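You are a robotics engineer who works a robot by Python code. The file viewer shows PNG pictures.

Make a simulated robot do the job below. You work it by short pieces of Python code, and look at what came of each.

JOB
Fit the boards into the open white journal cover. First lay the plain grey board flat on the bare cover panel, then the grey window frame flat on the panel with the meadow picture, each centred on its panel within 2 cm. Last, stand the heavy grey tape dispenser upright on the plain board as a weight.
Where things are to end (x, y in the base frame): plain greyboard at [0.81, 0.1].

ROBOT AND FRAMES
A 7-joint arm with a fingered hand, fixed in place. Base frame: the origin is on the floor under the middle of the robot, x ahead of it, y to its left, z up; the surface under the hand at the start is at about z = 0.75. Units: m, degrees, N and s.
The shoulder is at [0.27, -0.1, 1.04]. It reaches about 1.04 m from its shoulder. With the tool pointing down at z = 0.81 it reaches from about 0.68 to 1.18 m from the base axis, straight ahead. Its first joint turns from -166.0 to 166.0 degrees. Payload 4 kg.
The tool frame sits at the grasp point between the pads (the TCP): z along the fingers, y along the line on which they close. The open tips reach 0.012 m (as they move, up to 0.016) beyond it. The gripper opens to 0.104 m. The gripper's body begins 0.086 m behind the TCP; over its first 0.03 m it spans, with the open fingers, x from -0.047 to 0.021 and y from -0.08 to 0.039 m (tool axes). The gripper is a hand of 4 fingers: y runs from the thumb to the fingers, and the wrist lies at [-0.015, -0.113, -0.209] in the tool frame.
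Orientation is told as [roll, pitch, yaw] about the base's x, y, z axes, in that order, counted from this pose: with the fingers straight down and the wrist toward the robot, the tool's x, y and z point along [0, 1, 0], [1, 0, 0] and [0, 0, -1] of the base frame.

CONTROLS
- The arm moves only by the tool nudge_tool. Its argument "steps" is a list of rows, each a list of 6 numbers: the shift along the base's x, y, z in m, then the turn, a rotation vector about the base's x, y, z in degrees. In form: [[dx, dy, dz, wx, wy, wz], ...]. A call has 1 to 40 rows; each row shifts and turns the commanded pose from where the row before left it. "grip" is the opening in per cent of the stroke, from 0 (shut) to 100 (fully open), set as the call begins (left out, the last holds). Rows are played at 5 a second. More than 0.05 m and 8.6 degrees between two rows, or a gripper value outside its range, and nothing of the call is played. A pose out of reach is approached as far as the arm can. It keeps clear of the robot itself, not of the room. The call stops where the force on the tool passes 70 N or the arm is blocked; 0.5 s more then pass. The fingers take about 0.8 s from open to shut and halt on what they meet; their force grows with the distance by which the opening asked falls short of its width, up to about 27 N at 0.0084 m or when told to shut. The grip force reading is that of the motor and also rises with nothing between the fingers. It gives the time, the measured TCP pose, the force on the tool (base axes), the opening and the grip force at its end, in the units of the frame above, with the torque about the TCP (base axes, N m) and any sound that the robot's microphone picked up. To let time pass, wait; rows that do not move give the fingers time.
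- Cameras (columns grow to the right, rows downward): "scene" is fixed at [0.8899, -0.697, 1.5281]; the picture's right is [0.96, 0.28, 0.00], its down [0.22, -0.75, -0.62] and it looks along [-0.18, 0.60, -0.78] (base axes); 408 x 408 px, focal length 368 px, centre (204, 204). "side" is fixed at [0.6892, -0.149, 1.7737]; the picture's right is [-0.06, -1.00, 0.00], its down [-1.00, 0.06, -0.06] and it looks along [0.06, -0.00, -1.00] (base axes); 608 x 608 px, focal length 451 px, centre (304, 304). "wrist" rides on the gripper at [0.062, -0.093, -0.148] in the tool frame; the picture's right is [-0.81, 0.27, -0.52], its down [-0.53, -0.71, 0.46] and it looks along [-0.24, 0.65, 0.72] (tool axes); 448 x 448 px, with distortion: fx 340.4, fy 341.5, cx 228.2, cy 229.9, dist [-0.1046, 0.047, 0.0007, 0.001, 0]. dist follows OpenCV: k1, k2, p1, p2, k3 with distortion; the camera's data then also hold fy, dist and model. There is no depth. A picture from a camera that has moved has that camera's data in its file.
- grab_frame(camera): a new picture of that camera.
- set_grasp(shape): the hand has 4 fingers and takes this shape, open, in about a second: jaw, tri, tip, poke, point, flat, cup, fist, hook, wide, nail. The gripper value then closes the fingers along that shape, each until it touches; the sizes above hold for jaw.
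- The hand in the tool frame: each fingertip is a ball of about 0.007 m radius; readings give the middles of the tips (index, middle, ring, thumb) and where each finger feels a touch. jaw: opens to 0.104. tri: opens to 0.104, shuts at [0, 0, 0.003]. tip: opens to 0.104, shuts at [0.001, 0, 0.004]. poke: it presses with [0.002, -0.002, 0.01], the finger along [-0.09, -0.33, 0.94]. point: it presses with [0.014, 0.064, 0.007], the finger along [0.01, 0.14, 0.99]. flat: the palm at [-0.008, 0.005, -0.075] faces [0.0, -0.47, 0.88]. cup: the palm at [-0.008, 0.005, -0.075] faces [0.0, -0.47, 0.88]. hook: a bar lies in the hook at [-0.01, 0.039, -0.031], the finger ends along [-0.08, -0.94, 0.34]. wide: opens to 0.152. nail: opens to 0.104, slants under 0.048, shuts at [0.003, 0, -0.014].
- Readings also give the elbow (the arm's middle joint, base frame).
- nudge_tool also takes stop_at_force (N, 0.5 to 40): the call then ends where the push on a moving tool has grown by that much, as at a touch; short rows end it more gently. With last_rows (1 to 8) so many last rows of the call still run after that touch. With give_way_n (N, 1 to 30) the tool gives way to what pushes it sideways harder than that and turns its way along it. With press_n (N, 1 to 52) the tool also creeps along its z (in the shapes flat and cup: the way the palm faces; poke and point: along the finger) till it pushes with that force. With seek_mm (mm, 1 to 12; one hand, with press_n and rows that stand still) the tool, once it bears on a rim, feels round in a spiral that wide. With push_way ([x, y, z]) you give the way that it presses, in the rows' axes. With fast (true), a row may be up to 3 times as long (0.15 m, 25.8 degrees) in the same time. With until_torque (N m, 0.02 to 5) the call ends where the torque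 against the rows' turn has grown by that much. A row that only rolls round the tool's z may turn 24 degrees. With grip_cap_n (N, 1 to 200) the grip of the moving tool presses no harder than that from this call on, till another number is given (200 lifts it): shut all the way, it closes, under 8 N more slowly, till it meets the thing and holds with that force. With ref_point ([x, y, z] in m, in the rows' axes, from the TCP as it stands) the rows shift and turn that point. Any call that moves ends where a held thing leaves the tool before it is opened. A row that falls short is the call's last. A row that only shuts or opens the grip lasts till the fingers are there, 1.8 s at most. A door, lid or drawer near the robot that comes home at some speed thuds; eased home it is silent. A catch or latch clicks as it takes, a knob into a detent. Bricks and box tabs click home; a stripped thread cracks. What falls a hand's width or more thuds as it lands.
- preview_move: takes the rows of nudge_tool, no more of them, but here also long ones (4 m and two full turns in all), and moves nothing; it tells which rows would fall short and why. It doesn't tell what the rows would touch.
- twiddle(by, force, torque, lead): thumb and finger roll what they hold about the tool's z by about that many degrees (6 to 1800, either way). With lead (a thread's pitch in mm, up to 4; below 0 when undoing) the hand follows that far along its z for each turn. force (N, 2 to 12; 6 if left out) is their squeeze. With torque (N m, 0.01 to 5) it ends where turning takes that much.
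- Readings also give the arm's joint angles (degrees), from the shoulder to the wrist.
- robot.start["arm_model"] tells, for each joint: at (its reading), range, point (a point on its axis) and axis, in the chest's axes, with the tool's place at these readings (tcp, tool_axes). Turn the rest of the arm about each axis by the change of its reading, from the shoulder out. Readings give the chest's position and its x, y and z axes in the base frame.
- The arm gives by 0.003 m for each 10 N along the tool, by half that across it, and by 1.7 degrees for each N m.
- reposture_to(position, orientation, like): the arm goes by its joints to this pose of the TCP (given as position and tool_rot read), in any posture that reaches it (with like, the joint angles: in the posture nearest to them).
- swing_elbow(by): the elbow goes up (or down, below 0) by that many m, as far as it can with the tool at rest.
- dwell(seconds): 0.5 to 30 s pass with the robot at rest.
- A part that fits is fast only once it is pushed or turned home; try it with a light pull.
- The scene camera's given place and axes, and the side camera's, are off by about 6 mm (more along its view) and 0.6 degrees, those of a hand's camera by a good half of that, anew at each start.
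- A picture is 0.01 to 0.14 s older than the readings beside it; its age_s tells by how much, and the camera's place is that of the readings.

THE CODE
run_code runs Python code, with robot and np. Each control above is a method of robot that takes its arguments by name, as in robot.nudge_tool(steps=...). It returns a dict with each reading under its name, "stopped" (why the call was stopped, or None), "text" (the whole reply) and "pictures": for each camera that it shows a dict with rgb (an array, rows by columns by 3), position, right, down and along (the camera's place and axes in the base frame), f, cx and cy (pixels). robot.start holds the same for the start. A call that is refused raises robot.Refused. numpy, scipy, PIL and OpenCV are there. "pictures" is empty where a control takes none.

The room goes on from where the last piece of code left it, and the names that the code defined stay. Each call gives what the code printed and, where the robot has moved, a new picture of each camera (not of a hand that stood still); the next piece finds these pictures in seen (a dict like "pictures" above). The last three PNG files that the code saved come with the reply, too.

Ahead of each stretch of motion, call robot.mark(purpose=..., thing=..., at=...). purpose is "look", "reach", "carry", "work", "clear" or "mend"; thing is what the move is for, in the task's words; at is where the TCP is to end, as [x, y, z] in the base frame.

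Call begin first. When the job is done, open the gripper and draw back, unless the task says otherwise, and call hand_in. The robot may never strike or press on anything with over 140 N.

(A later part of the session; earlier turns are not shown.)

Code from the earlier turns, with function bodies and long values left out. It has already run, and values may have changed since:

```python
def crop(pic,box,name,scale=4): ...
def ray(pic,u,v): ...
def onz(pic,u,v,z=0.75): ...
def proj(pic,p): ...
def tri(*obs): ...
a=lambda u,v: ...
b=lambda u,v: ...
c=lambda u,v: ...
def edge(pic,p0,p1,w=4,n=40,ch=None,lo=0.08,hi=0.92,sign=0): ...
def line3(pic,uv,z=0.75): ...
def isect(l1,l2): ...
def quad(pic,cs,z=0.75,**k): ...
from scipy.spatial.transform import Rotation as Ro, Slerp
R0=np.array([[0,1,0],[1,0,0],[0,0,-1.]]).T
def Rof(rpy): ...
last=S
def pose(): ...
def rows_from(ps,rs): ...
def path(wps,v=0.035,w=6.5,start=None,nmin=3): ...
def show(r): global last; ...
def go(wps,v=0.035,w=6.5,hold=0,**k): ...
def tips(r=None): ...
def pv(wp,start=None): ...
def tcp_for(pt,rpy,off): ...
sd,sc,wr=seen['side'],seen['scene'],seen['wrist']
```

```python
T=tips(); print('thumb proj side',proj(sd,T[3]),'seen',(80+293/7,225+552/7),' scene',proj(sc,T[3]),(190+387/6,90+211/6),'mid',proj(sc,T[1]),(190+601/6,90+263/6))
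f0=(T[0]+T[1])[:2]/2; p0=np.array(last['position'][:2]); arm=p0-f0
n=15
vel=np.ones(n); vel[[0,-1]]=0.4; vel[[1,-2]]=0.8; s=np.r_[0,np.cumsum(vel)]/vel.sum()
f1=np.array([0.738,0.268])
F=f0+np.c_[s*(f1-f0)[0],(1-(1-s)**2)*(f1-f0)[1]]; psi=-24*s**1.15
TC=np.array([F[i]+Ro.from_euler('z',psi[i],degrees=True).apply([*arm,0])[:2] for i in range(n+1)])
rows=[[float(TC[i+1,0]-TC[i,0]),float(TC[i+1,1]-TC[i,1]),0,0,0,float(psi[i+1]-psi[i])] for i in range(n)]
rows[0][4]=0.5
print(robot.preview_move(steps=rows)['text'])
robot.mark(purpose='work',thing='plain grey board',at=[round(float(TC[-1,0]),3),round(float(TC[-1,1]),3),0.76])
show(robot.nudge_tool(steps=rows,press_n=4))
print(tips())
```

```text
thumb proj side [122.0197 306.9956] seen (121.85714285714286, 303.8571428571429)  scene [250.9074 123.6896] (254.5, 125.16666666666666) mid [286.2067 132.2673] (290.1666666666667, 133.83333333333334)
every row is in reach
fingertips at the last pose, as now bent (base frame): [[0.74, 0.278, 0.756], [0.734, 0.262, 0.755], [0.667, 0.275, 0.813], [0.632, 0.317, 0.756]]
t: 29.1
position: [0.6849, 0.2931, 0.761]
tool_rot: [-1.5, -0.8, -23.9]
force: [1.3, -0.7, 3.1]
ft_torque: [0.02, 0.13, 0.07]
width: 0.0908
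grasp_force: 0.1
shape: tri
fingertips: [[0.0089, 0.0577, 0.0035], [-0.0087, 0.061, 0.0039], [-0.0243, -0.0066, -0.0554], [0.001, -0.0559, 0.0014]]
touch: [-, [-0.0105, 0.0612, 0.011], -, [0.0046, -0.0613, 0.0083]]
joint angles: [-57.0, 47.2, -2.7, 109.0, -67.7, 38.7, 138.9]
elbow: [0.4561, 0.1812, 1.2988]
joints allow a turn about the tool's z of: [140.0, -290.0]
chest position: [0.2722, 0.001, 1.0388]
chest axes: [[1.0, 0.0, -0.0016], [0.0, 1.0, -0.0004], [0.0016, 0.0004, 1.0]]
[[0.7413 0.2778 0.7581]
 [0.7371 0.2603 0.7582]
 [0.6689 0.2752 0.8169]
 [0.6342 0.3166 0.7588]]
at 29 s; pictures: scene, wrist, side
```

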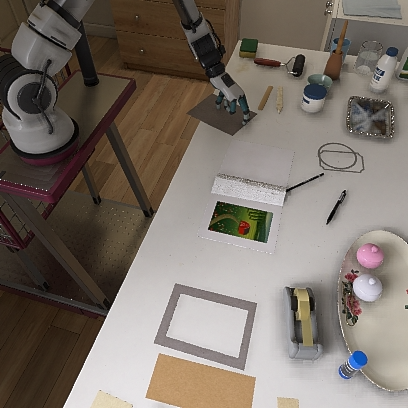

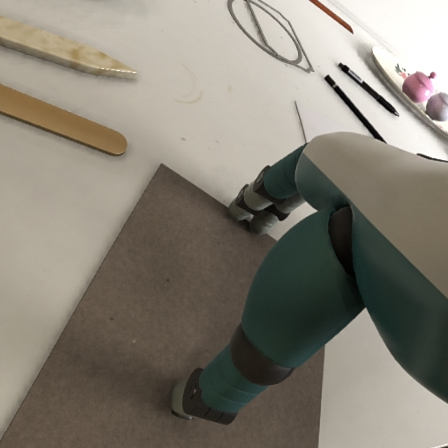

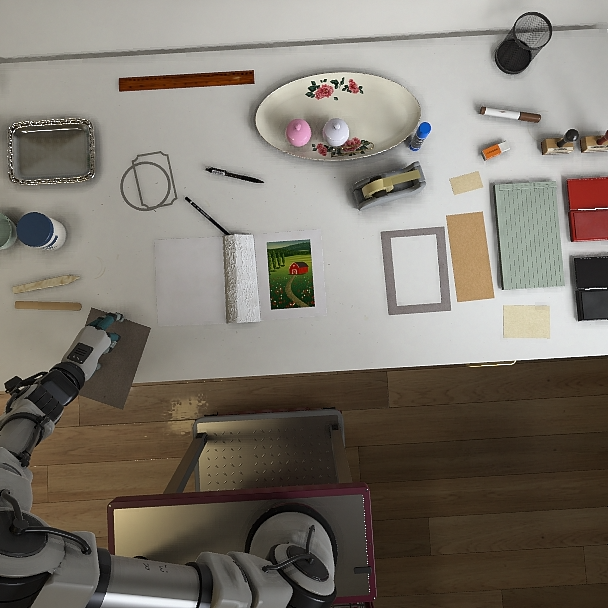

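```python
T_old=T; sd0,sc0,wr0=sd,sc,wr
print('side bias',onz(sd0,80+293/7,225+552/7,T_old[3,2])-T_old[3],'scene bias',onz(sc0,190+387/6,90+211/6,T_old[3,2])-T_old[3],onz(sc0,190+601/6,90+263/6,T_old[1,2])-T_old[1])
sd,sc,wr=seen['side'],seen['scene'],seen['wrist']
crop(sd,(40,290,180,420),'a.png',8)
crop(sc,(175,70,275,150),'b.png',10)
T=tips()
print([proj(sd,t) for t in T],[proj(sc,t) for t in T])
print('right side',line3(sd,edge(sd,(151,328),(122.5,408),w=3),0.7515))
print('wrist FL',onz(wr,162,163,.7515))
print('left',line3(wr,edge(wr,(162,164),(8,445)),0.7515))
print('far',line3(wr,edge(wr,(163,164),(230,207)),0.7515))
print('right',line3(wr,edge(wr,(325,350),(319,446)),0.7515))
```

```text
side bias [0.0071 0.     0.    ] scene bias [ 0.0127 -0.0041  0.    ] [ 0.0131 -0.0041  0.    ]
[array([113.5716, 319.9322]), array([121.3467, 321.3108]), array([104.1001, 353.3155]), array([ 97.5551, 368.729 ])] [array([243.7406, 118.2056]), array([241.3563, 121.2121]), array([222.9584,  99.8033]), array([215.4329, 105.4601])]
right side (array([0.6323, 0.2293]), array([-0.9324,  0.3614]), np.float64(0.00015469536885057573))
wrist FL [0.7704 0.3273 0.7515]
left (array([0.6833, 0.3608]), array([-0.9378,  0.3472]), np.float64(0.00021406490045524008))
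far (array([0.7601, 0.3023]), array([-0.3797, -0.9251]), np.float64(4.8325646536681454e-05))
right (array([0.6321, 0.2231]), array([-0.9327,  0.3606]), np.float64(5.9456781553759754e-05))
at 29 s; pictures: a.png, b.png
```

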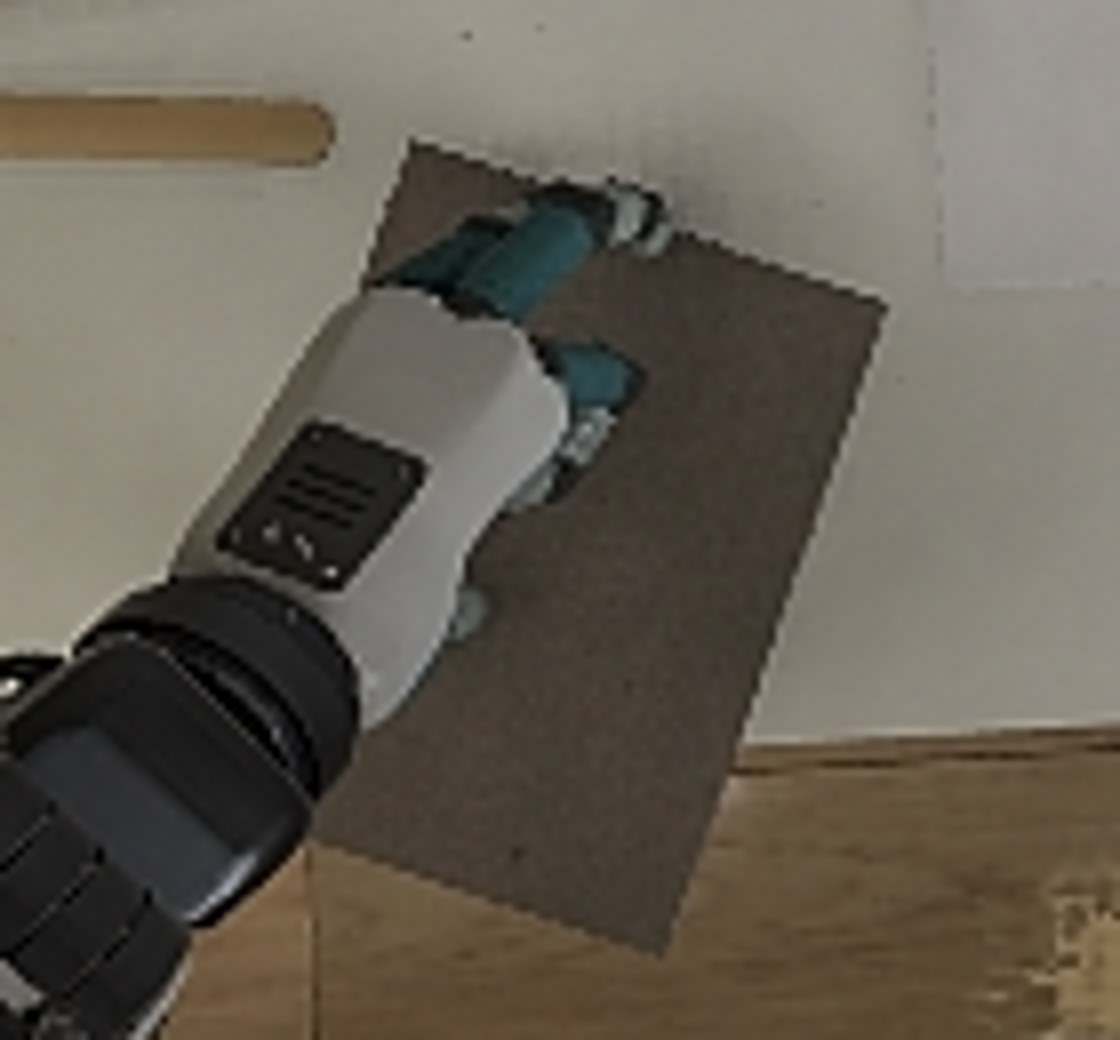

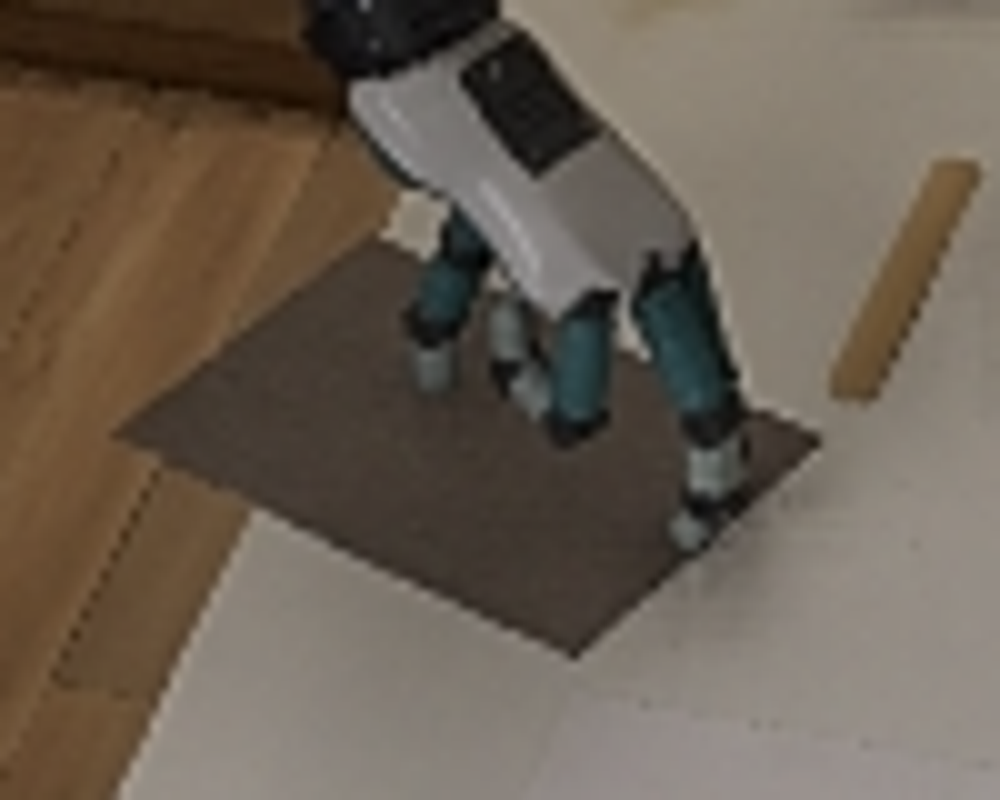

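```python
SB=np.array([0.007,0,0]); CB=np.array([0.0128,-0.004,0])
cs=[onz(sd,40+u/8,290+v/8,.7515)-SB for u,v in [(411,140),(889,306),(666,958)]]
cc=[onz(sc,175+u/10,70+v/10,.7515)-CB for u,v in [(824,439),(577,661),(110,434),(376,235)]]
print(np.array(cs),np.array(cc))
print('edge pts',onz(sd,40+745/8,290+745/8)-SB,onz(sd,40+1100/8,290+727/8)-SB,onz(sc,175+252/10,70+512/10)-CB,onz(sc,175+397/10,70+205/10)-CB)
print('middle tip seen',onz(sd,40+652/8,290+235/8,T[1,2])-SB-T[1],onz(sc,175+690/10,70+530/10,T[1,2])-CB-T[1],'thumb',onz(sd,40+463/8,290+612/8,T[3,2])-SB-T[3],onz(sc,175+432/10,70+370/10,T[3,2])-CB-T[3])
FL,FR,NR=cs; NL=NR+FL-FR; NM=(NR+NL)/2; FM=(FL+FR)/2
ax=(FM-NM); Lb=np.linalg.norm(ax); ax/=Lb; yawb=np.degrees(np.arctan2(ax[1],ax[0]))
print(NM,FM,Lb,np.linalg.norm(FL-FR),yawb)
for al in (45,50,55,60):
  for off in (0,0.015):
    g=NM+ax*0.015+off*np.array([-ax[1],ax[0],0])
    print(al,off,pv([([0.66,0.30,0.79],[0,-5,-22]),(g+[-0.02,0.008,0.03],[0,-25,-21]),(g+[-0.01,0,-0.005],[0,-al,-21]),(g,[0,-al,-21]),(g+[0.05,-0.02,0.13],[0,-al,-21]),([0.76,0.1,0.89],[0,-al,0]),([0.76,0.1,0.86],[0,-al,0]),([0.73,0.1,0.775],[0,-35,0])]))
```

```text
[[0.7657 0.3299 0.7515]
 [0.7109 0.1961 0.7515]
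 [0.5323 0.2651 0.7515]] [[0.7663 0.3251 0.7515]
 [0.7129 0.1929 0.7515]
 [0.5354 0.2604 0.7515]
 [0.5912 0.3941 0.7515]]
edge pts [0.59   0.2416 0.75  ] [0.5892 0.1416 0.75  ] [0.5924 0.2364 0.75  ] [0.5931 0.4158 0.75  ]
middle tip seen [-0.0027 -0.0006  0.    ] [-0.0026 -0.0025  0.    ] thumb [-0.0021 -0.001  -0.    ] [-0.0016 -0.0017  0.    ]
[0.5597 0.332  0.7515] [0.7383 0.263  0.7515] 0.1914460992049876 0.14456907567913707 -21.11249317914146
45 0 every row is in reach
45 0.015 every row is in reach
50 0 would fall short: row 3, 4 (row 3: joint 6, 7 at its end (1 is at the shoulder); short by 0.009 m and 6.0 degrees; another posture of the arm reaches the last pose)
50 0.015 every row is in reach
55 0 would fall short: row 3, 4 (row 3: joint 6, 7 at its end (1 is at the shoulder); short by 0.013 m and 10.0 degrees; another posture of the arm reaches the last pose)
55 0.015 every row is in reach
60 0 would fall short: row 3, 4, 6, 7 (row 3: joint 6, 7 at its end (1 is at the shoulder); short by 0.015 m and 14.0 degrees; another posture of the arm reaches the last pose
60 0.015 would fall short: row 6, 7 (row 6: joint 6, 7 at its end (1 is at the shoulder); short by 0.15 m and 12.0 degrees; another posture of the arm reaches the last pose)
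at 32 s; pictures: scene, wrist, side
```

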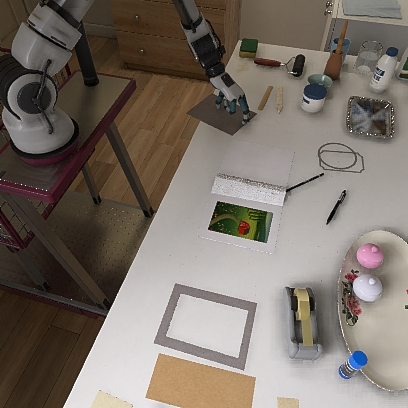

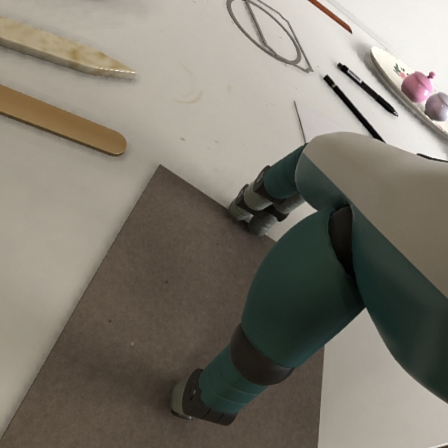

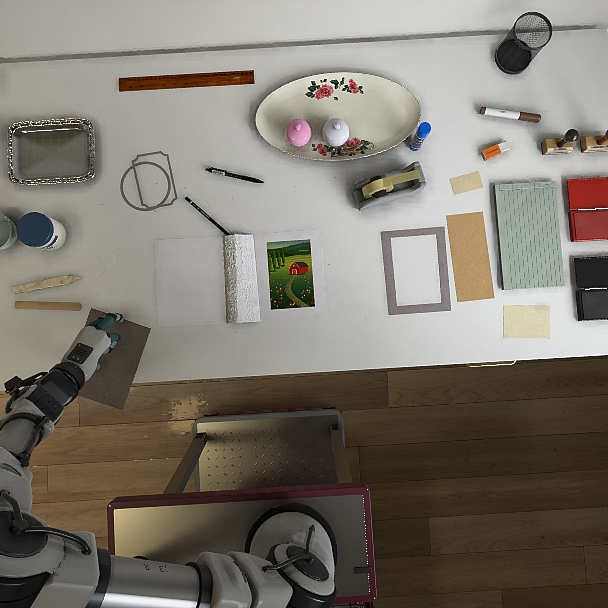

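```python
sd=seen['side']
l=line3(sd,edge(sd,(151,328),(122.5,408),w=3),0.7515); print(l, line3(sd,edge(sd,(80,395),(122.5,409),w=3,ch=[-1,0,0]),0.7515))
NM=np.array([0.5615,0.331,0.0]); yawb=-21.5; ax=np.array([np.cos(np.radians(yawb)),np.sin(np.radians(yawb)),0])
def at(depth,z): return NM+ax*depth+[0,0,z]
th=[0.001,-0.058,0.002]
wpA=[(np.array(last['position'])+[-0.001,0,0.014],[-1,-3,-23.5]),
     (tcp_for(at(0.035,0.785),[0,-14,-23],th),[0,-14,-23]),
     (tcp_for(at(-0.03,0.775),[0,-30,-22],th),[0,-30,-22])]
gp=at(0.0204,0.750); rg=[0,-45,yawb]; zt=(Rof(rg).as_matrix()@R0)[:,2]
wpB=[(gp-0.025*zt,[0,-42,yawb]),(gp,rg)]
rowsA=path(wpA,v=0.028,w=5); rowsB=path(wpB,v=0.012,w=4,start=wpA[-1])
print(wpA,gp)
print(robot.preview_move(steps=rowsA+rowsB)['text'])
```

```text
(array([0.6317, 0.2298]), array([-0.932 ,  0.3626]), np.float64(0.00020265502511193636)) (array([0.5569, 0.3146]), array([-0.3645, -0.9312]), np.float64(0.00012601597064114552))
[(array([0.6839, 0.2931, 0.775 ]), [-1, -3, -23.5]), (array([0.645 , 0.2955, 0.801 ]), [0, -14, -23]), (array([0.5789, 0.3226, 0.8057]), [0, -30, -22])] [0.5805 0.3235 0.75  ]
every row is in reach
fingertips at the last pose, as now bent (base frame): [[0.622, 0.316, 0.787], [0.617, 0.299, 0.787], [0.529, 0.316, 0.782], [0.544, 0.339, 0.708]]
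at 34 s; pictures: scene, wrist, side
```

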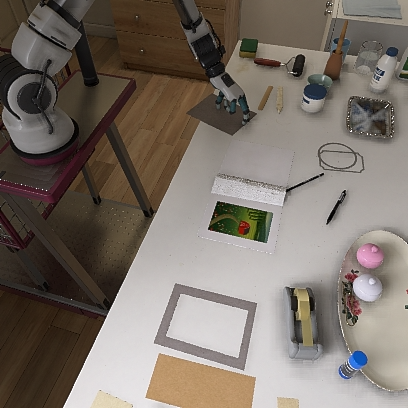

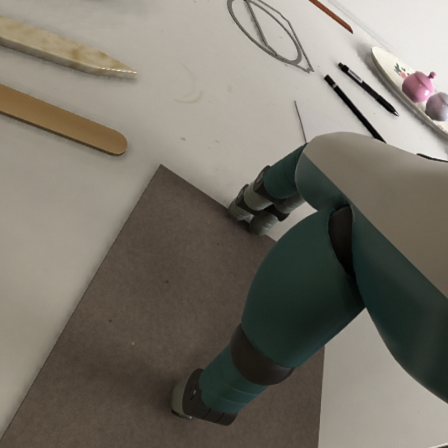

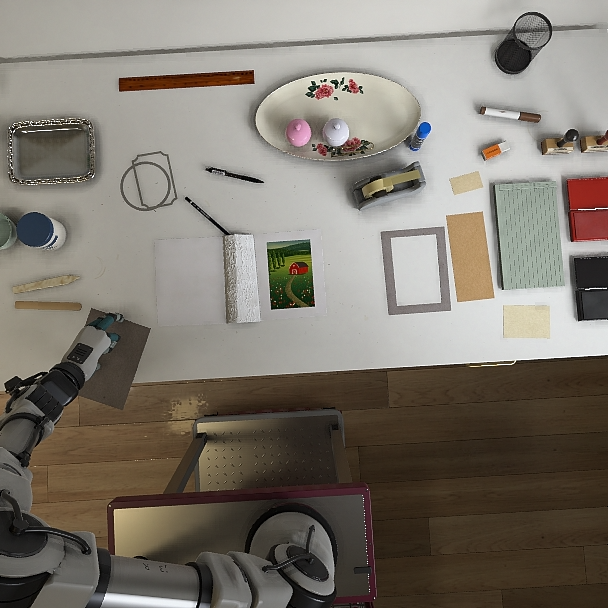

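```python
robot.mark(purpose='reach',thing='plain grey board',at=gp.round(3).tolist())
show(robot.nudge_tool(steps=path(wpA,v=0.028,w=5)))
WA=last['pictures'].get('wrist')
go(wpB,v=0.012,w=4,grip=55)
print(tips())
```

```text
t: 36.8
position: [0.5778, 0.3226, 0.8035]
tool_rot: [0.1, -30.0, -22.0]
force: [0.0, -0.4, 0.1]
ft_torque: [0.03, 0.03, 0.03]
width: 0.1015
grasp_force: 0.1
shape: tri
fingertips: [[0.0089, 0.0577, 0.0035], [-0.009, 0.059, 0.0048], [-0.0243, -0.0066, -0.0554], [0.0004, -0.0592, 0.0016]]
joint angles: [-62.7, 52.3, 17.8, 113.1, -82.4, 82.9, 165.5]
elbow: [0.4238, 0.2223, 1.2702]
joints allow a turn about the tool's z of: [10.0, -190.0]
chest position: [0.2724, 0.0012, 1.0404]
chest axes: [[1.0, 0.0, -0.0015], [0.0, 1.0, -0.0007], [0.0015, 0.0007, 1.0]]
t: 38.7
position: [0.5791, 0.325, 0.7503]
tool_rot: [0.5, -45.0, -21.9]
force: [0.0, -0.2, 0.3]
ft_torque: [-0.02, -0.02, 0.0]
width: 0.057
grasp_force: 0.0
shape: tri
fingertips: [[0.0082, 0.0348, 0.0042], [-0.0093, 0.036, 0.0037], [-0.0243, -0.0066, -0.0554], [0.0009, -0.0354, 0.0026]]
joint angles: [-69.9, 65.7, 11.6, 105.7, -84.0, 93.5, 172.5]
elbow: [0.4005, 0.2815, 1.1804]
joints allow a turn about the tool's z of: [0.0, -10.0]
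chest position: [0.2723, 0.0014, 1.0404]
chest axes: [[1.0, 0.0, -0.0014], [0.0, 1.0, -0.0008], [0.0014, 0.0008, 1.0]]
[[0.6077 0.3224 0.772 ]
 [0.6017 0.3059 0.7731]
 [0.5293 0.3183 0.7847]
 [0.5579 0.3345 0.7234]]
at 39 s; pictures: scene, wrist, side
```

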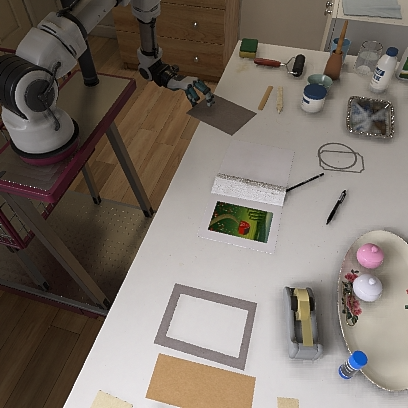

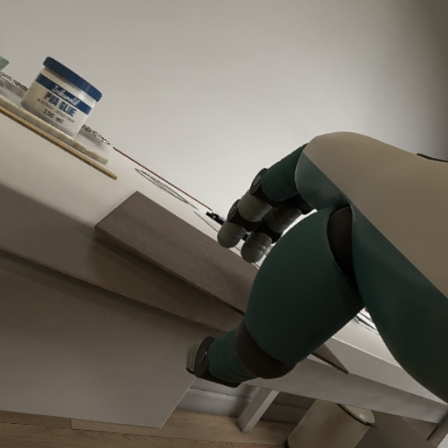

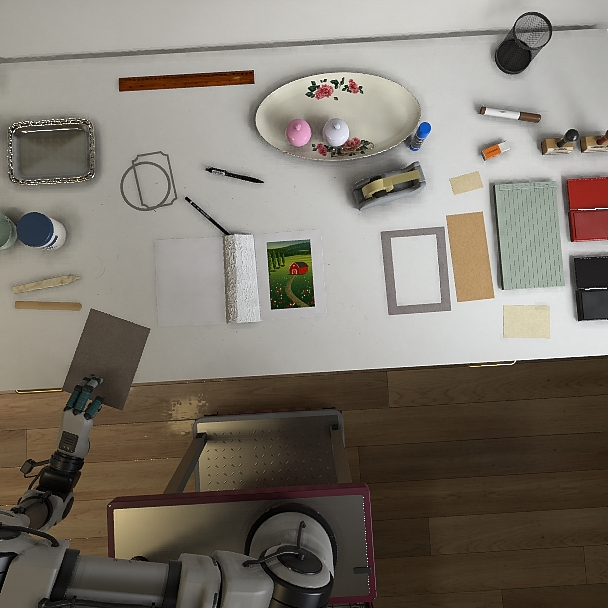

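```python
sd,sc,wr=seen['side'],seen['scene'],seen['wrist']
crop(sd,(40,295,170,435),'a.png',7)
crop(sc,(150,55,270,145),'b.png',9)
crop(wr,(70,160,370,420),'c.png',4)
T=tips()
print([proj(sd,t) for t in T],[proj(sc,t) for t in T])
C=quad(sd,[(91,308.5),(150.5,328),(122.5,409),(62,390)],0.7515,w=2)
print('wrist pred',[proj(wr,[*(x-[0.005,0]),0.7515]) for x in C])
```

```text
[array([ 92.5532, 381.4545]), array([ 99.8807, 383.8068]), array([ 92.7204, 418.4585]), array([ 97.7668, 401.2238])] [array([208.4425,  99.8805]), array([205.4071, 102.1397]), array([185.9765,  93.5175]), array([195.7318, 107.0951])]
 corners [[0.7717, 0.3307], [0.7165, 0.1973], [0.5378, 0.2662], [0.5906, 0.4019]] 
  centre [0.6541 0.299 ] angles [np.float64(-22.48), np.float64(-21.07), np.float64(-21.27), np.float64(-21.47)] sides [0.1443, 0.1915, 0.1456, 0.1946] res [0.0002, 0.0002, 0.0007, 0.0002]
wrist pred [array([135.8995, 192.6943]), array([254.3526, 268.2289]), array([345.3042, 374.6208]), array([ 94.5202, 229.7939])]
at 39 s; pictures: a.png, b.png, c.png
```

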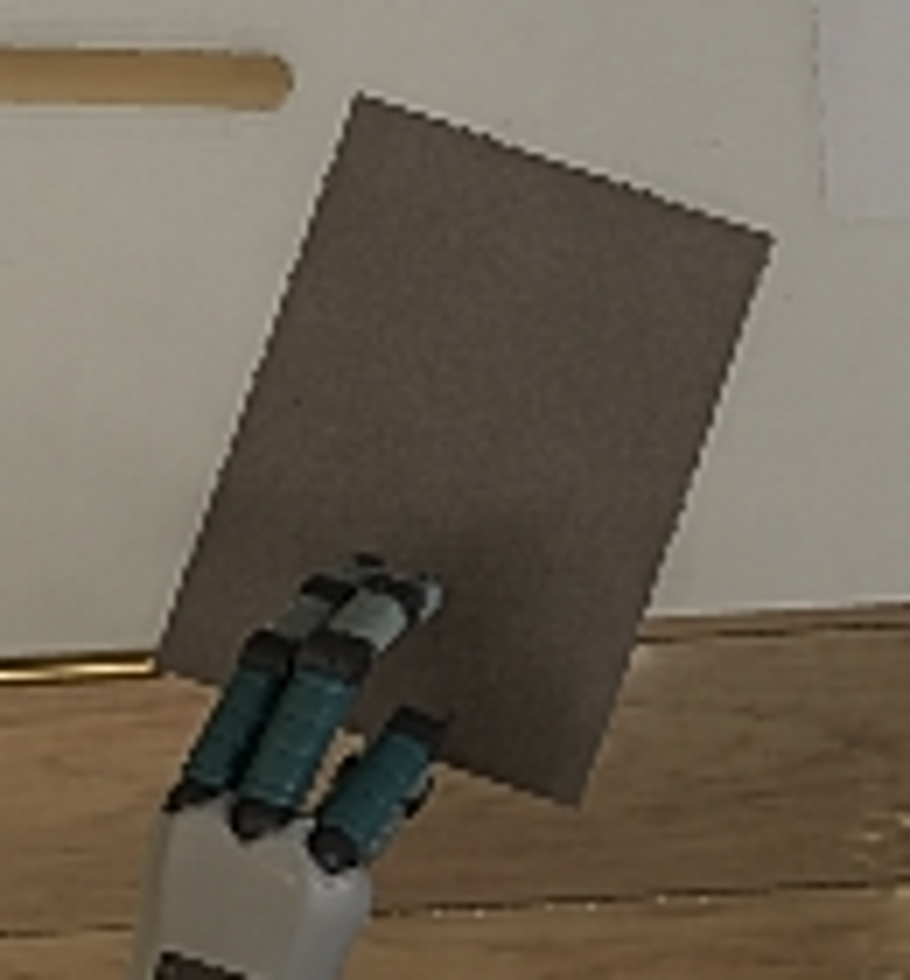

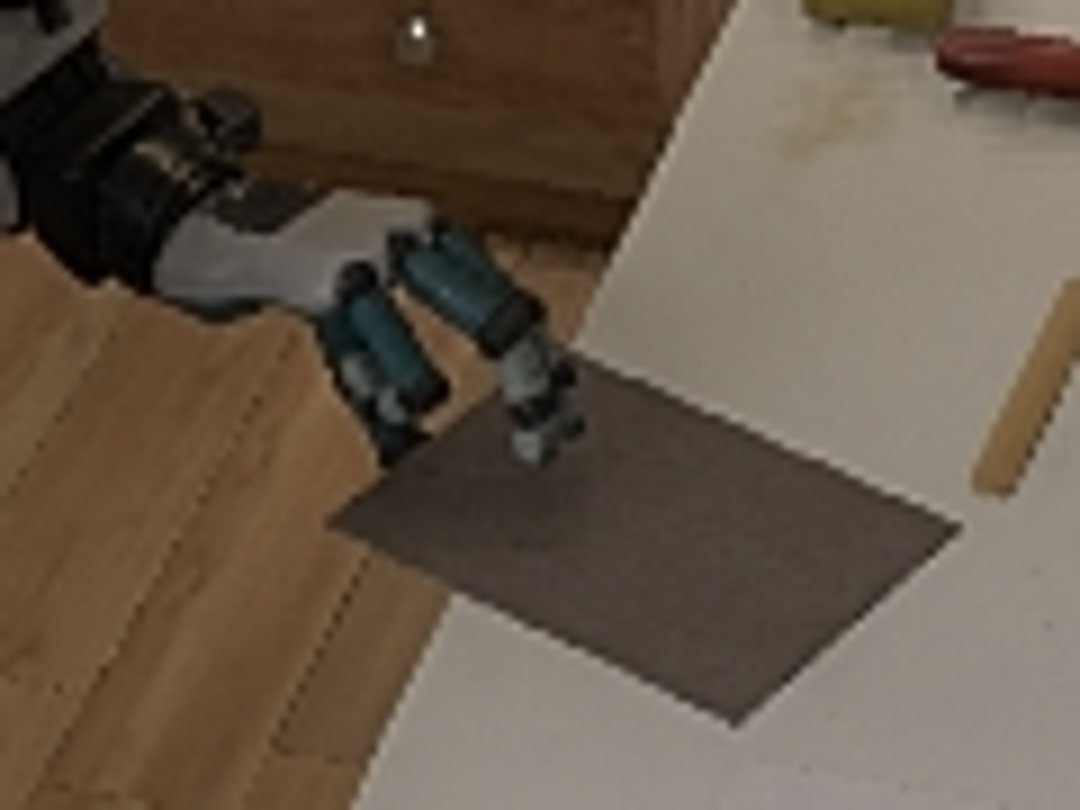

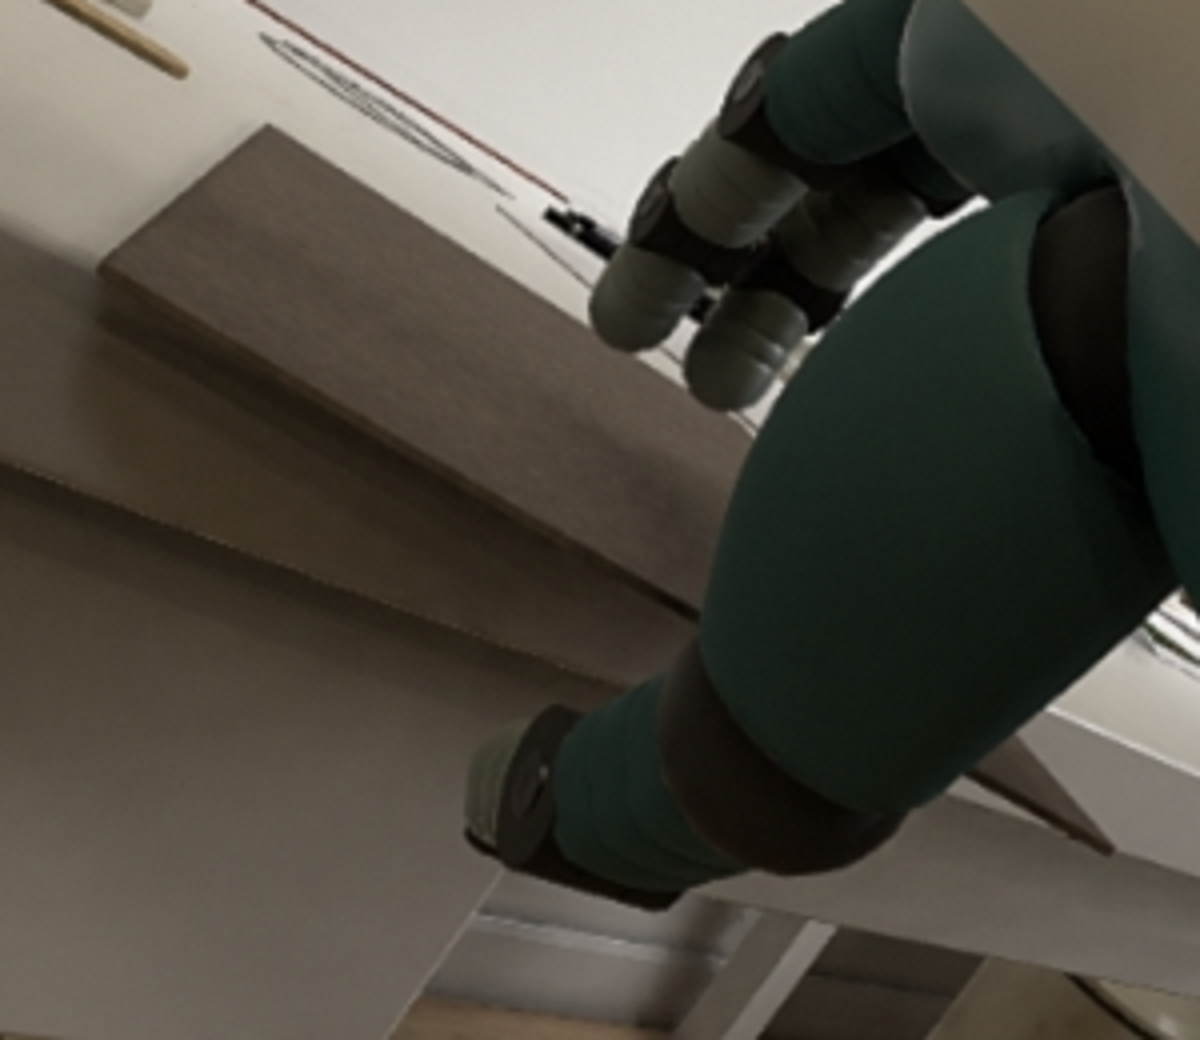

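```python
show(robot.nudge_tool(steps=[[0]*6],grip=0,grip_cap_n=7))
print(tips())
```

```text
t: 40.8
position: [0.58, 0.3239, 0.7524]
tool_rot: [0.4, -45.2, -22.0]
force: [-0.6, -0.5, 1.4]
mean force: [-0.15, -0.11, 0.71]
ft_torque: [-0.11, -0.18, -0.02]
width: 0.017
grasp_force: 6.1
shape: tri
fingertips: [[0.0089, 0.0121, 0.0046], [-0.009, 0.0137, 0.0044], [-0.0253, -0.0074, -0.0565], [0.0013, -0.015, 0.0024]]
touch: [[0.0089, 0.0086, 0.0072], [-0.0068, 0.0129, 0.0123], -, [0.0016, -0.0179, -0.0164]]
joint angles: [-70.0, 65.7, 11.6, 105.6, -84.0, 93.7, 172.5]
elbow: [0.3999, 0.278, 1.1795]
joints allow a turn about the tool's z of: [0.0, -10.0]
chest position: [0.2723, 0.0013, 1.0404]
chest axes: [[1.0, 0.0, -0.0014], [0.0, 1.0, -0.0008], [0.0014, 0.0008, 1.0]]
[[0.5942 0.3278 0.7578]
 [0.5885 0.3108 0.759 ]
 [0.5285 0.317  0.7868]
 [0.5723 0.3284 0.7401]]
at 41 s; pictures: scene, wrist, side
```

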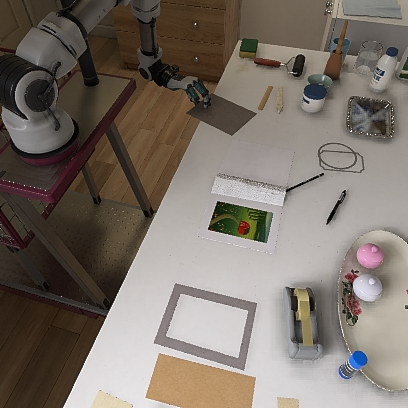

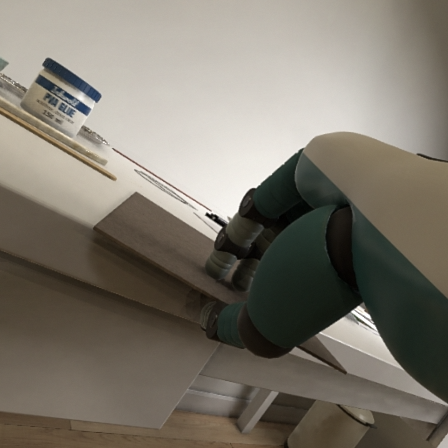

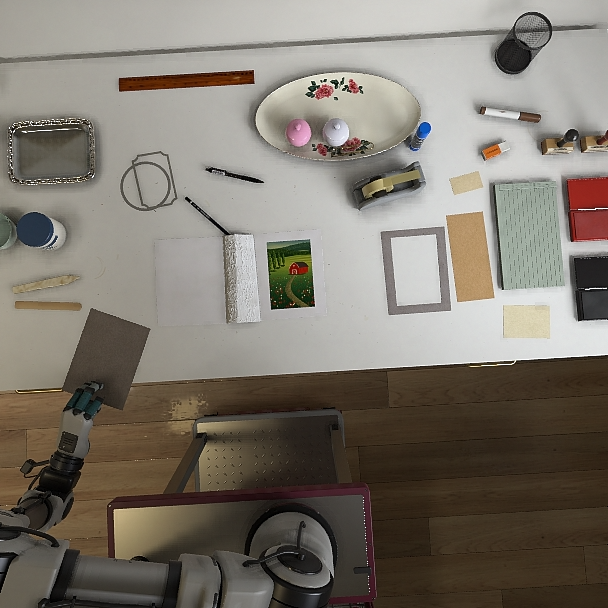

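```python
p,r=pose(); Rr=0.168
wp=[(p+ax*Rr*(1-np.cos(t))+[0,0,Rr*np.sin(t)],[0,-45,-21.5]) for t in np.radians([12,24,36,44])]
wp.append((wp[-1][0]+ax*0.012+[0,0,0.025],[0,-45,-21.5]))
robot.mark(purpose='carry',thing='plain grey board',at=wp[-1][0].round(3).tolist())
go(wp,v=0.013,grip=0,grip_cap_n=10)
print(tips())
crop(robot.grab_frame(camera='scene')['pictures']['scene'],(150,20,290,150),'b.png',8)
```

```text
t: 44.5
position: [0.6347, 0.3016, 0.8923]
tool_rot: [-0.3, -45.1, -21.2]
force: [0.2, 1.0, 0.0]
ft_torque: [-0.02, 0.0, 0.01]
width: 0.0028
grasp_force: 10.0
shape: tri
fingertips: [[0.0076, 0.005, 0.0032], [-0.0088, 0.0063, 0.0028], [-0.0256, -0.004, -0.0655], [-0.0001, -0.0066, 0.0021]]
touch: [[0.0078, 0.0, 0.0018], [-0.0088, 0.0004, 0.0025], -, [-0.0002, -0.0015, 0.004]]
joint angles: [-62.0, 47.1, 13.3, 115.1, -88.3, 92.5, 161.7]
elbow: [0.4174, 0.2015, 1.2997]
joints allow a turn about the tool's z of: [10.0, -130.0]
chest position: [0.2724, 0.0011, 1.0404]
chest axes: [[1.0, 0.0, -0.0015], [0.0, 1.0, -0.0006], [0.0015, 0.0006, 1.0]]
[[0.6429 0.3066 0.8936]
 [0.6375 0.2911 0.8948]
 [0.5796 0.2959 0.9358]
 [0.6317 0.3026 0.8861]]
at 44 s; pictures: scene, wrist, side, b.png
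```

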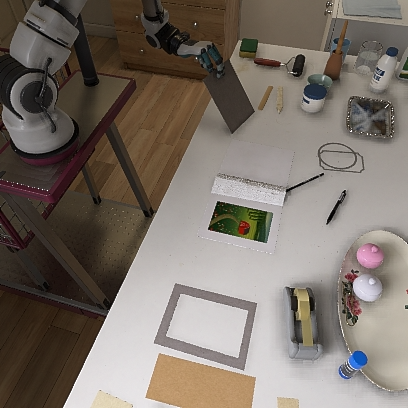

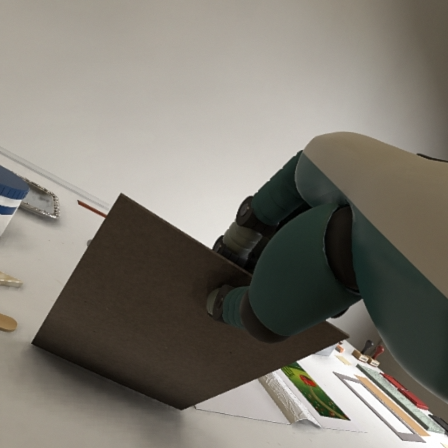

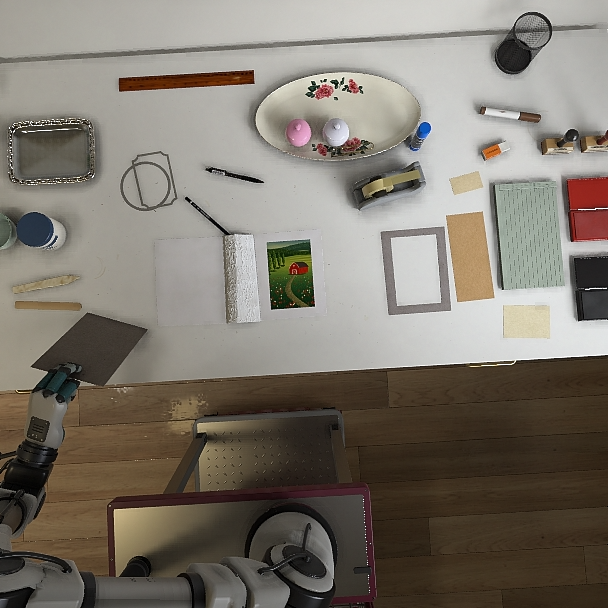

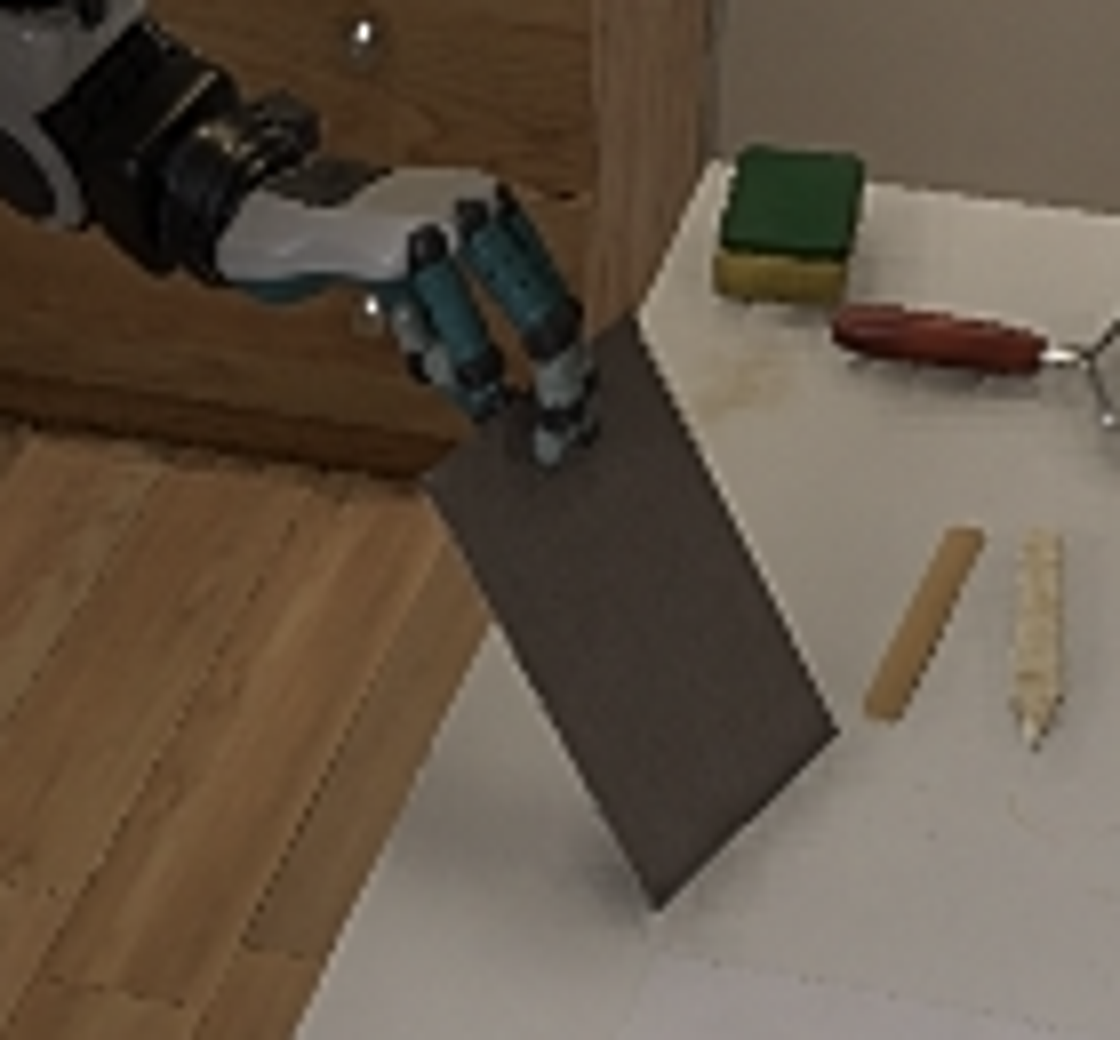

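```python
from scipy.optimize import least_squares
sd,sc,wr=seen['side'],seen['scene'],seen['wrist']
def fix(pic,bias):
    q=dict(pic); q['position']=np.array(pic['position'])-bias; return q
SB=np.array([0.0065,0,0]); CB=np.array([0.0115,-0.004,0])
sdc,scc=fix(sd,SB),fix(sc,CB)
BL,BW=0.1925,0.145
loc=np.array([[BL/2,BW/2,0],[BL/2,-BW/2,0],[-BL/2,-BW/2,0],[-BL/2,BW/2,0]])
obs=[(sdc,[(87,312.5),(147.5,329.5),(104.5,385.5),(30,367)]),(scc,[(150+839/8,20+733/8),(150+658/8,20+912/8),(150+421/8,20+481/8),(150+634/8,20+308/8)]),(wr,[(31,343),(183,410),(349,336),(121,193)])]
def fitrect(obs,x0,loc):
    def res(x):
        C=Rof(x[3:]).apply(loc)+x[:3]
        return np.concatenate([(proj(pic,C[i])-np.array(uv[i]))*np.linalg.norm(C[i]-pic['position'])/pic['f'] for pic,uv in obs for i in range(4) if uv[i] is not None])
    s_=least_squares(res,x0,x_scale=[.01]*3+[3]*3); return s_.x,s_.fun
for ob in (obs,obs[:2],obs[2:]):
    x,f=fitrect(ob,[0.68,0.28,0.83,0,48,-21],loc); C=Rof(x[3:]).apply(loc)+x[:3]
    p,r=pose(); Rt=Rof(r).as_matrix()@R0
    print(x,np.abs(f).max());print(C);print('tool',(C-p)@Rt)
crop(sd,(20,295,170,400),'a.png',7)
```

```text
[  0.6792   0.2885   0.8293  -0.076   54.1257 -18.2007] 0.0031863413875675207
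[[0.7554 0.3398 0.7512]
 [0.7102 0.202  0.7513]
 [0.6031 0.2372 0.9073]
 [0.6482 0.375  0.9072]]
tool [[ 0.0801 -0.0303  0.1691]
 [-0.0646 -0.0247  0.1753]
 [-0.0715  0.0063 -0.0146]
 [ 0.0732  0.0007 -0.0208]]
[  0.6787   0.2919   0.8244   0.3969  53.8866 -18.0471] 0.002295800265967124
[[0.7555 0.3432 0.747 ]
 [0.7098 0.2056 0.7464]
 [0.6019 0.2407 0.9019]
 [0.6476 0.3783 0.9025]]
tool [[ 0.0833 -0.034   0.1713]
 [-0.0615 -0.0294  0.1775]
 [-0.0687  0.0008 -0.0124]
 [ 0.0761 -0.0039 -0.0187]]
[  0.6782   0.2893   0.831   -0.4396  54.37   -18.5464] 0.0004933594287920515
[[0.754  0.3403 0.7525]
 [0.7088 0.2025 0.7531]
 [0.6024 0.2382 0.9096]
 [0.6477 0.376  0.9089]]
tool [[ 0.0801 -0.0304  0.1672]
 [-0.0647 -0.0246  0.1729]
 [-0.0709  0.0072 -0.0169]
 [ 0.0739  0.0013 -0.0226]]
at 44 s; pictures: a.png
```

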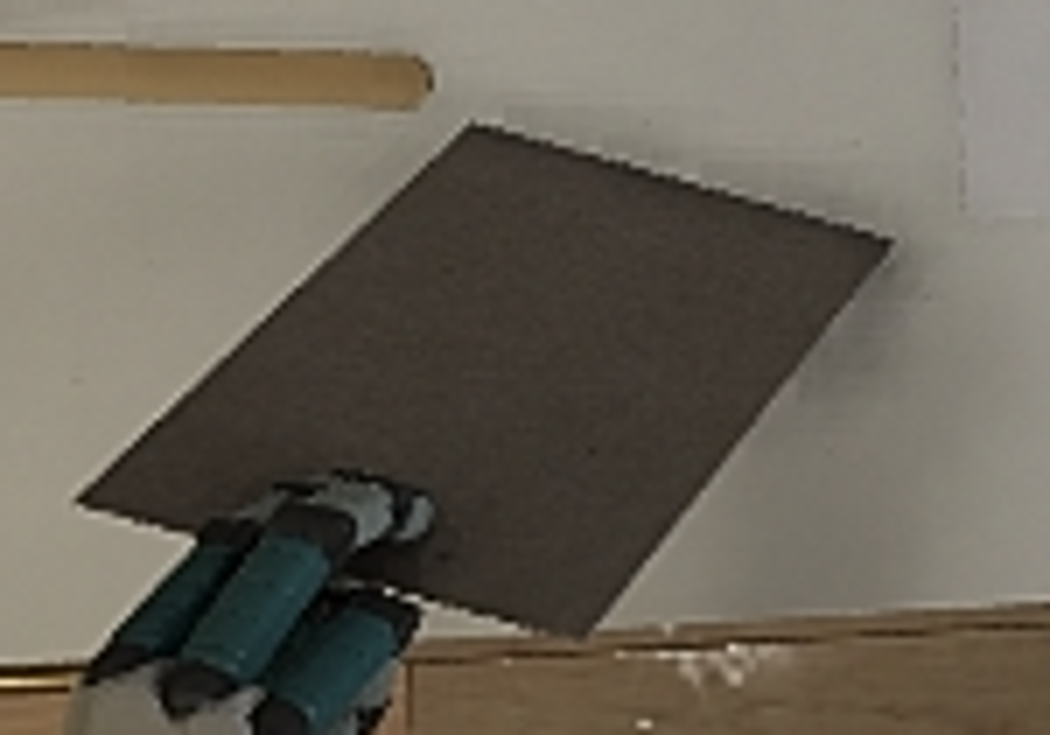

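```python
x,f=fitrect(obs,[0.68,0.28,0.83,0,48,-21],loc); C=Rof(x[3:]).apply(loc)+x[:3]
p,r=pose(); Rt=Rof(r).as_matrix()@R0; Ct=(C-p)@Rt; fm=(Ct[0]+Ct[1])/2
rc=[0,-45,-3.2]
pc=tcp_for([0.906,0.1015,0.768],rc,fm)
wp=[(p+[0.006,-0.004,0.022],[0,-45,-20.5]),((p+pc)/2+[0,0,0.022],[0,-45,-12]),(pc,rc)]
rows=path(wp,v=0.028,w=4)
print(pc,robot.preview_move(steps=rows+rows_from([pc,[0.76,0.1,0.84],[0.74,0.1,0.80],[0.732,0.1,0.778],[0.71,0.1,0.785]],[rc,rc,rc,[0,-40,-3],[0,-15,-3]]))['text'])
robot.mark(purpose='carry',thing='plain grey board',at=pc.round(3).tolist())
show(robot.nudge_tool(steps=rows))
```

```text
[0.8034 0.0995 0.9092] every row is in reach
fingertips at the last pose, as now bent (base frame): [[0.717, 0.108, 0.783], [0.717, 0.091, 0.783], [0.688, 0.075, 0.847], [0.704, 0.1, 0.781]]
t: 47.5
position: [0.8038, 0.0983, 0.9088]
tool_rot: [0.1, -44.9, -3.4]
force: [0.0, 0.0, 0.3]
ft_torque: [0.01, 0.02, 0.03]
width: 0.0022
grasp_force: 9.5
shape: tri
fingertips: [[0.009, 0.0046, 0.0031], [-0.0088, 0.0063, 0.0028], [-0.0256, -0.004, -0.0655], [-0.0001, -0.0066, 0.0021]]
touch: [[0.0083, 0.0002, 0.0023], [-0.009, 0.0007, 0.0017], -, [0.0003, -0.0023, 0.0031]]
joint angles: [-24.8, 38.2, 9.2, 137.5, -143.8, 81.6, 172.6]
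elbow: [0.5347, 0.0291, 1.3452]
joints allow a turn about the tool's z of: [40.0, -20.0]
chest position: [0.2717, 0.0002, 1.0381]
chest axes: [[1.0, 0.0, -0.0017], [0.0, 1.0, 0.0002], [0.0017, -0.0002, 1.0]]
at 47 s; pictures: scene, wrist, side
```

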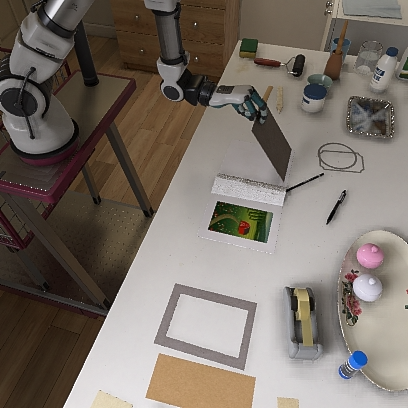

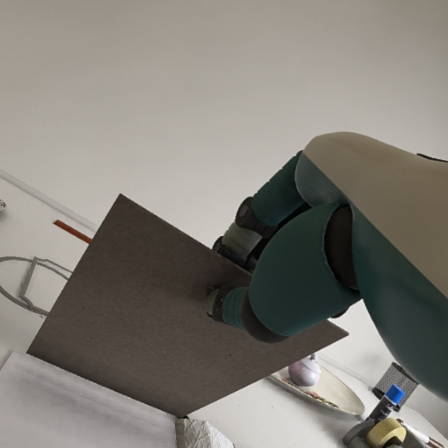

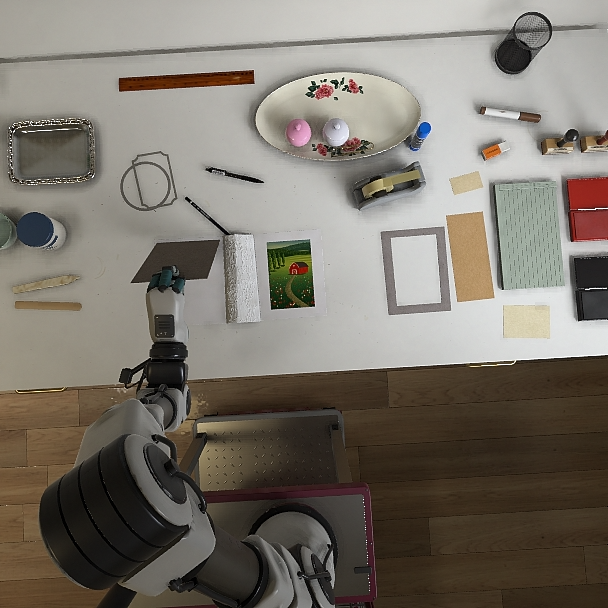

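```python
sd,sc,wr=seen['side'],seen['scene'],seen['wrist']
crop(sd,(115,220,275,340),'a.png',7)
crop(sc,(200,80,320,215),'b.png',8)
crop(wr,(0,310,260,448),'c.png',5)
sdc,scc=fix(sd,SB),fix(sc,CB)
obs=[(sdc,[(156,242.5),(220,240),(209,278.5),(131,282.5)]),(scc,[(292,150),(286,184),(251,129),(262,98)]),(wr,[(26,353),(180,418),(349,335),(120,193)])]
for ob in (obs[:1]+obs[2:],obs[2:]):
    x,f=fitrect(ob,[0.85,0.1,0.84,0,54,0],loc); C=Rof(x[3:]).apply(loc)+x[:3]
    p,r=pose(); Rt=Rof(r).as_matrix()@R0
    print(x,np.abs(f).max());print(C);print('tool',(C-p)@Rt)
print([proj(scc,q) for q in C])
for z in (0.751,0.754,0.757): print(z,onz(wr,13,351,z),onz(wr,176,417,z))
```

```text
[ 0.8479  0.0996  0.8452  0.4044 56.613   0.1695] 0.0030819908907667743
[[0.901  0.1722 0.7651]
 [0.9006 0.0272 0.7645]
 [0.7947 0.0269 0.9253]
 [0.7951 0.1719 0.9258]]
tool [[ 0.0793 -0.0358  0.1674]
 [-0.0655 -0.0304  0.1733]
 [-0.0718  0.0082 -0.0152]
 [ 0.073   0.0028 -0.0211]]
[ 0.8454  0.0999  0.846  -0.6609 56.8999 -0.5355] 0.0007710863078549403
[[0.8979 0.1719 0.7649]
 [0.898  0.0269 0.7658]
 [0.7928 0.0279 0.9271]
 [0.7928 0.1729 0.9261]]
tool [[ 0.0788 -0.0381  0.1653]
 [-0.0659 -0.0314  0.1705]
 [-0.0709  0.0081 -0.0178]
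 [ 0.0739  0.0013 -0.023 ]]
[array([290.6212, 148.5228]), array([283.4197, 182.6803]), array([252.2558, 130.171 ]), array([262.944,  96.959])]
0.751 [0.9123 0.181  0.751 ] [0.9184 0.0205 0.751 ]
0.754 [0.9082 0.1808 0.754 ] [0.9141 0.0228 0.754 ]
0.757 [0.904  0.1807 0.757 ] [0.9099 0.0251 0.757 ]
at 47 s; pictures: a.png, b.png, c.png
```

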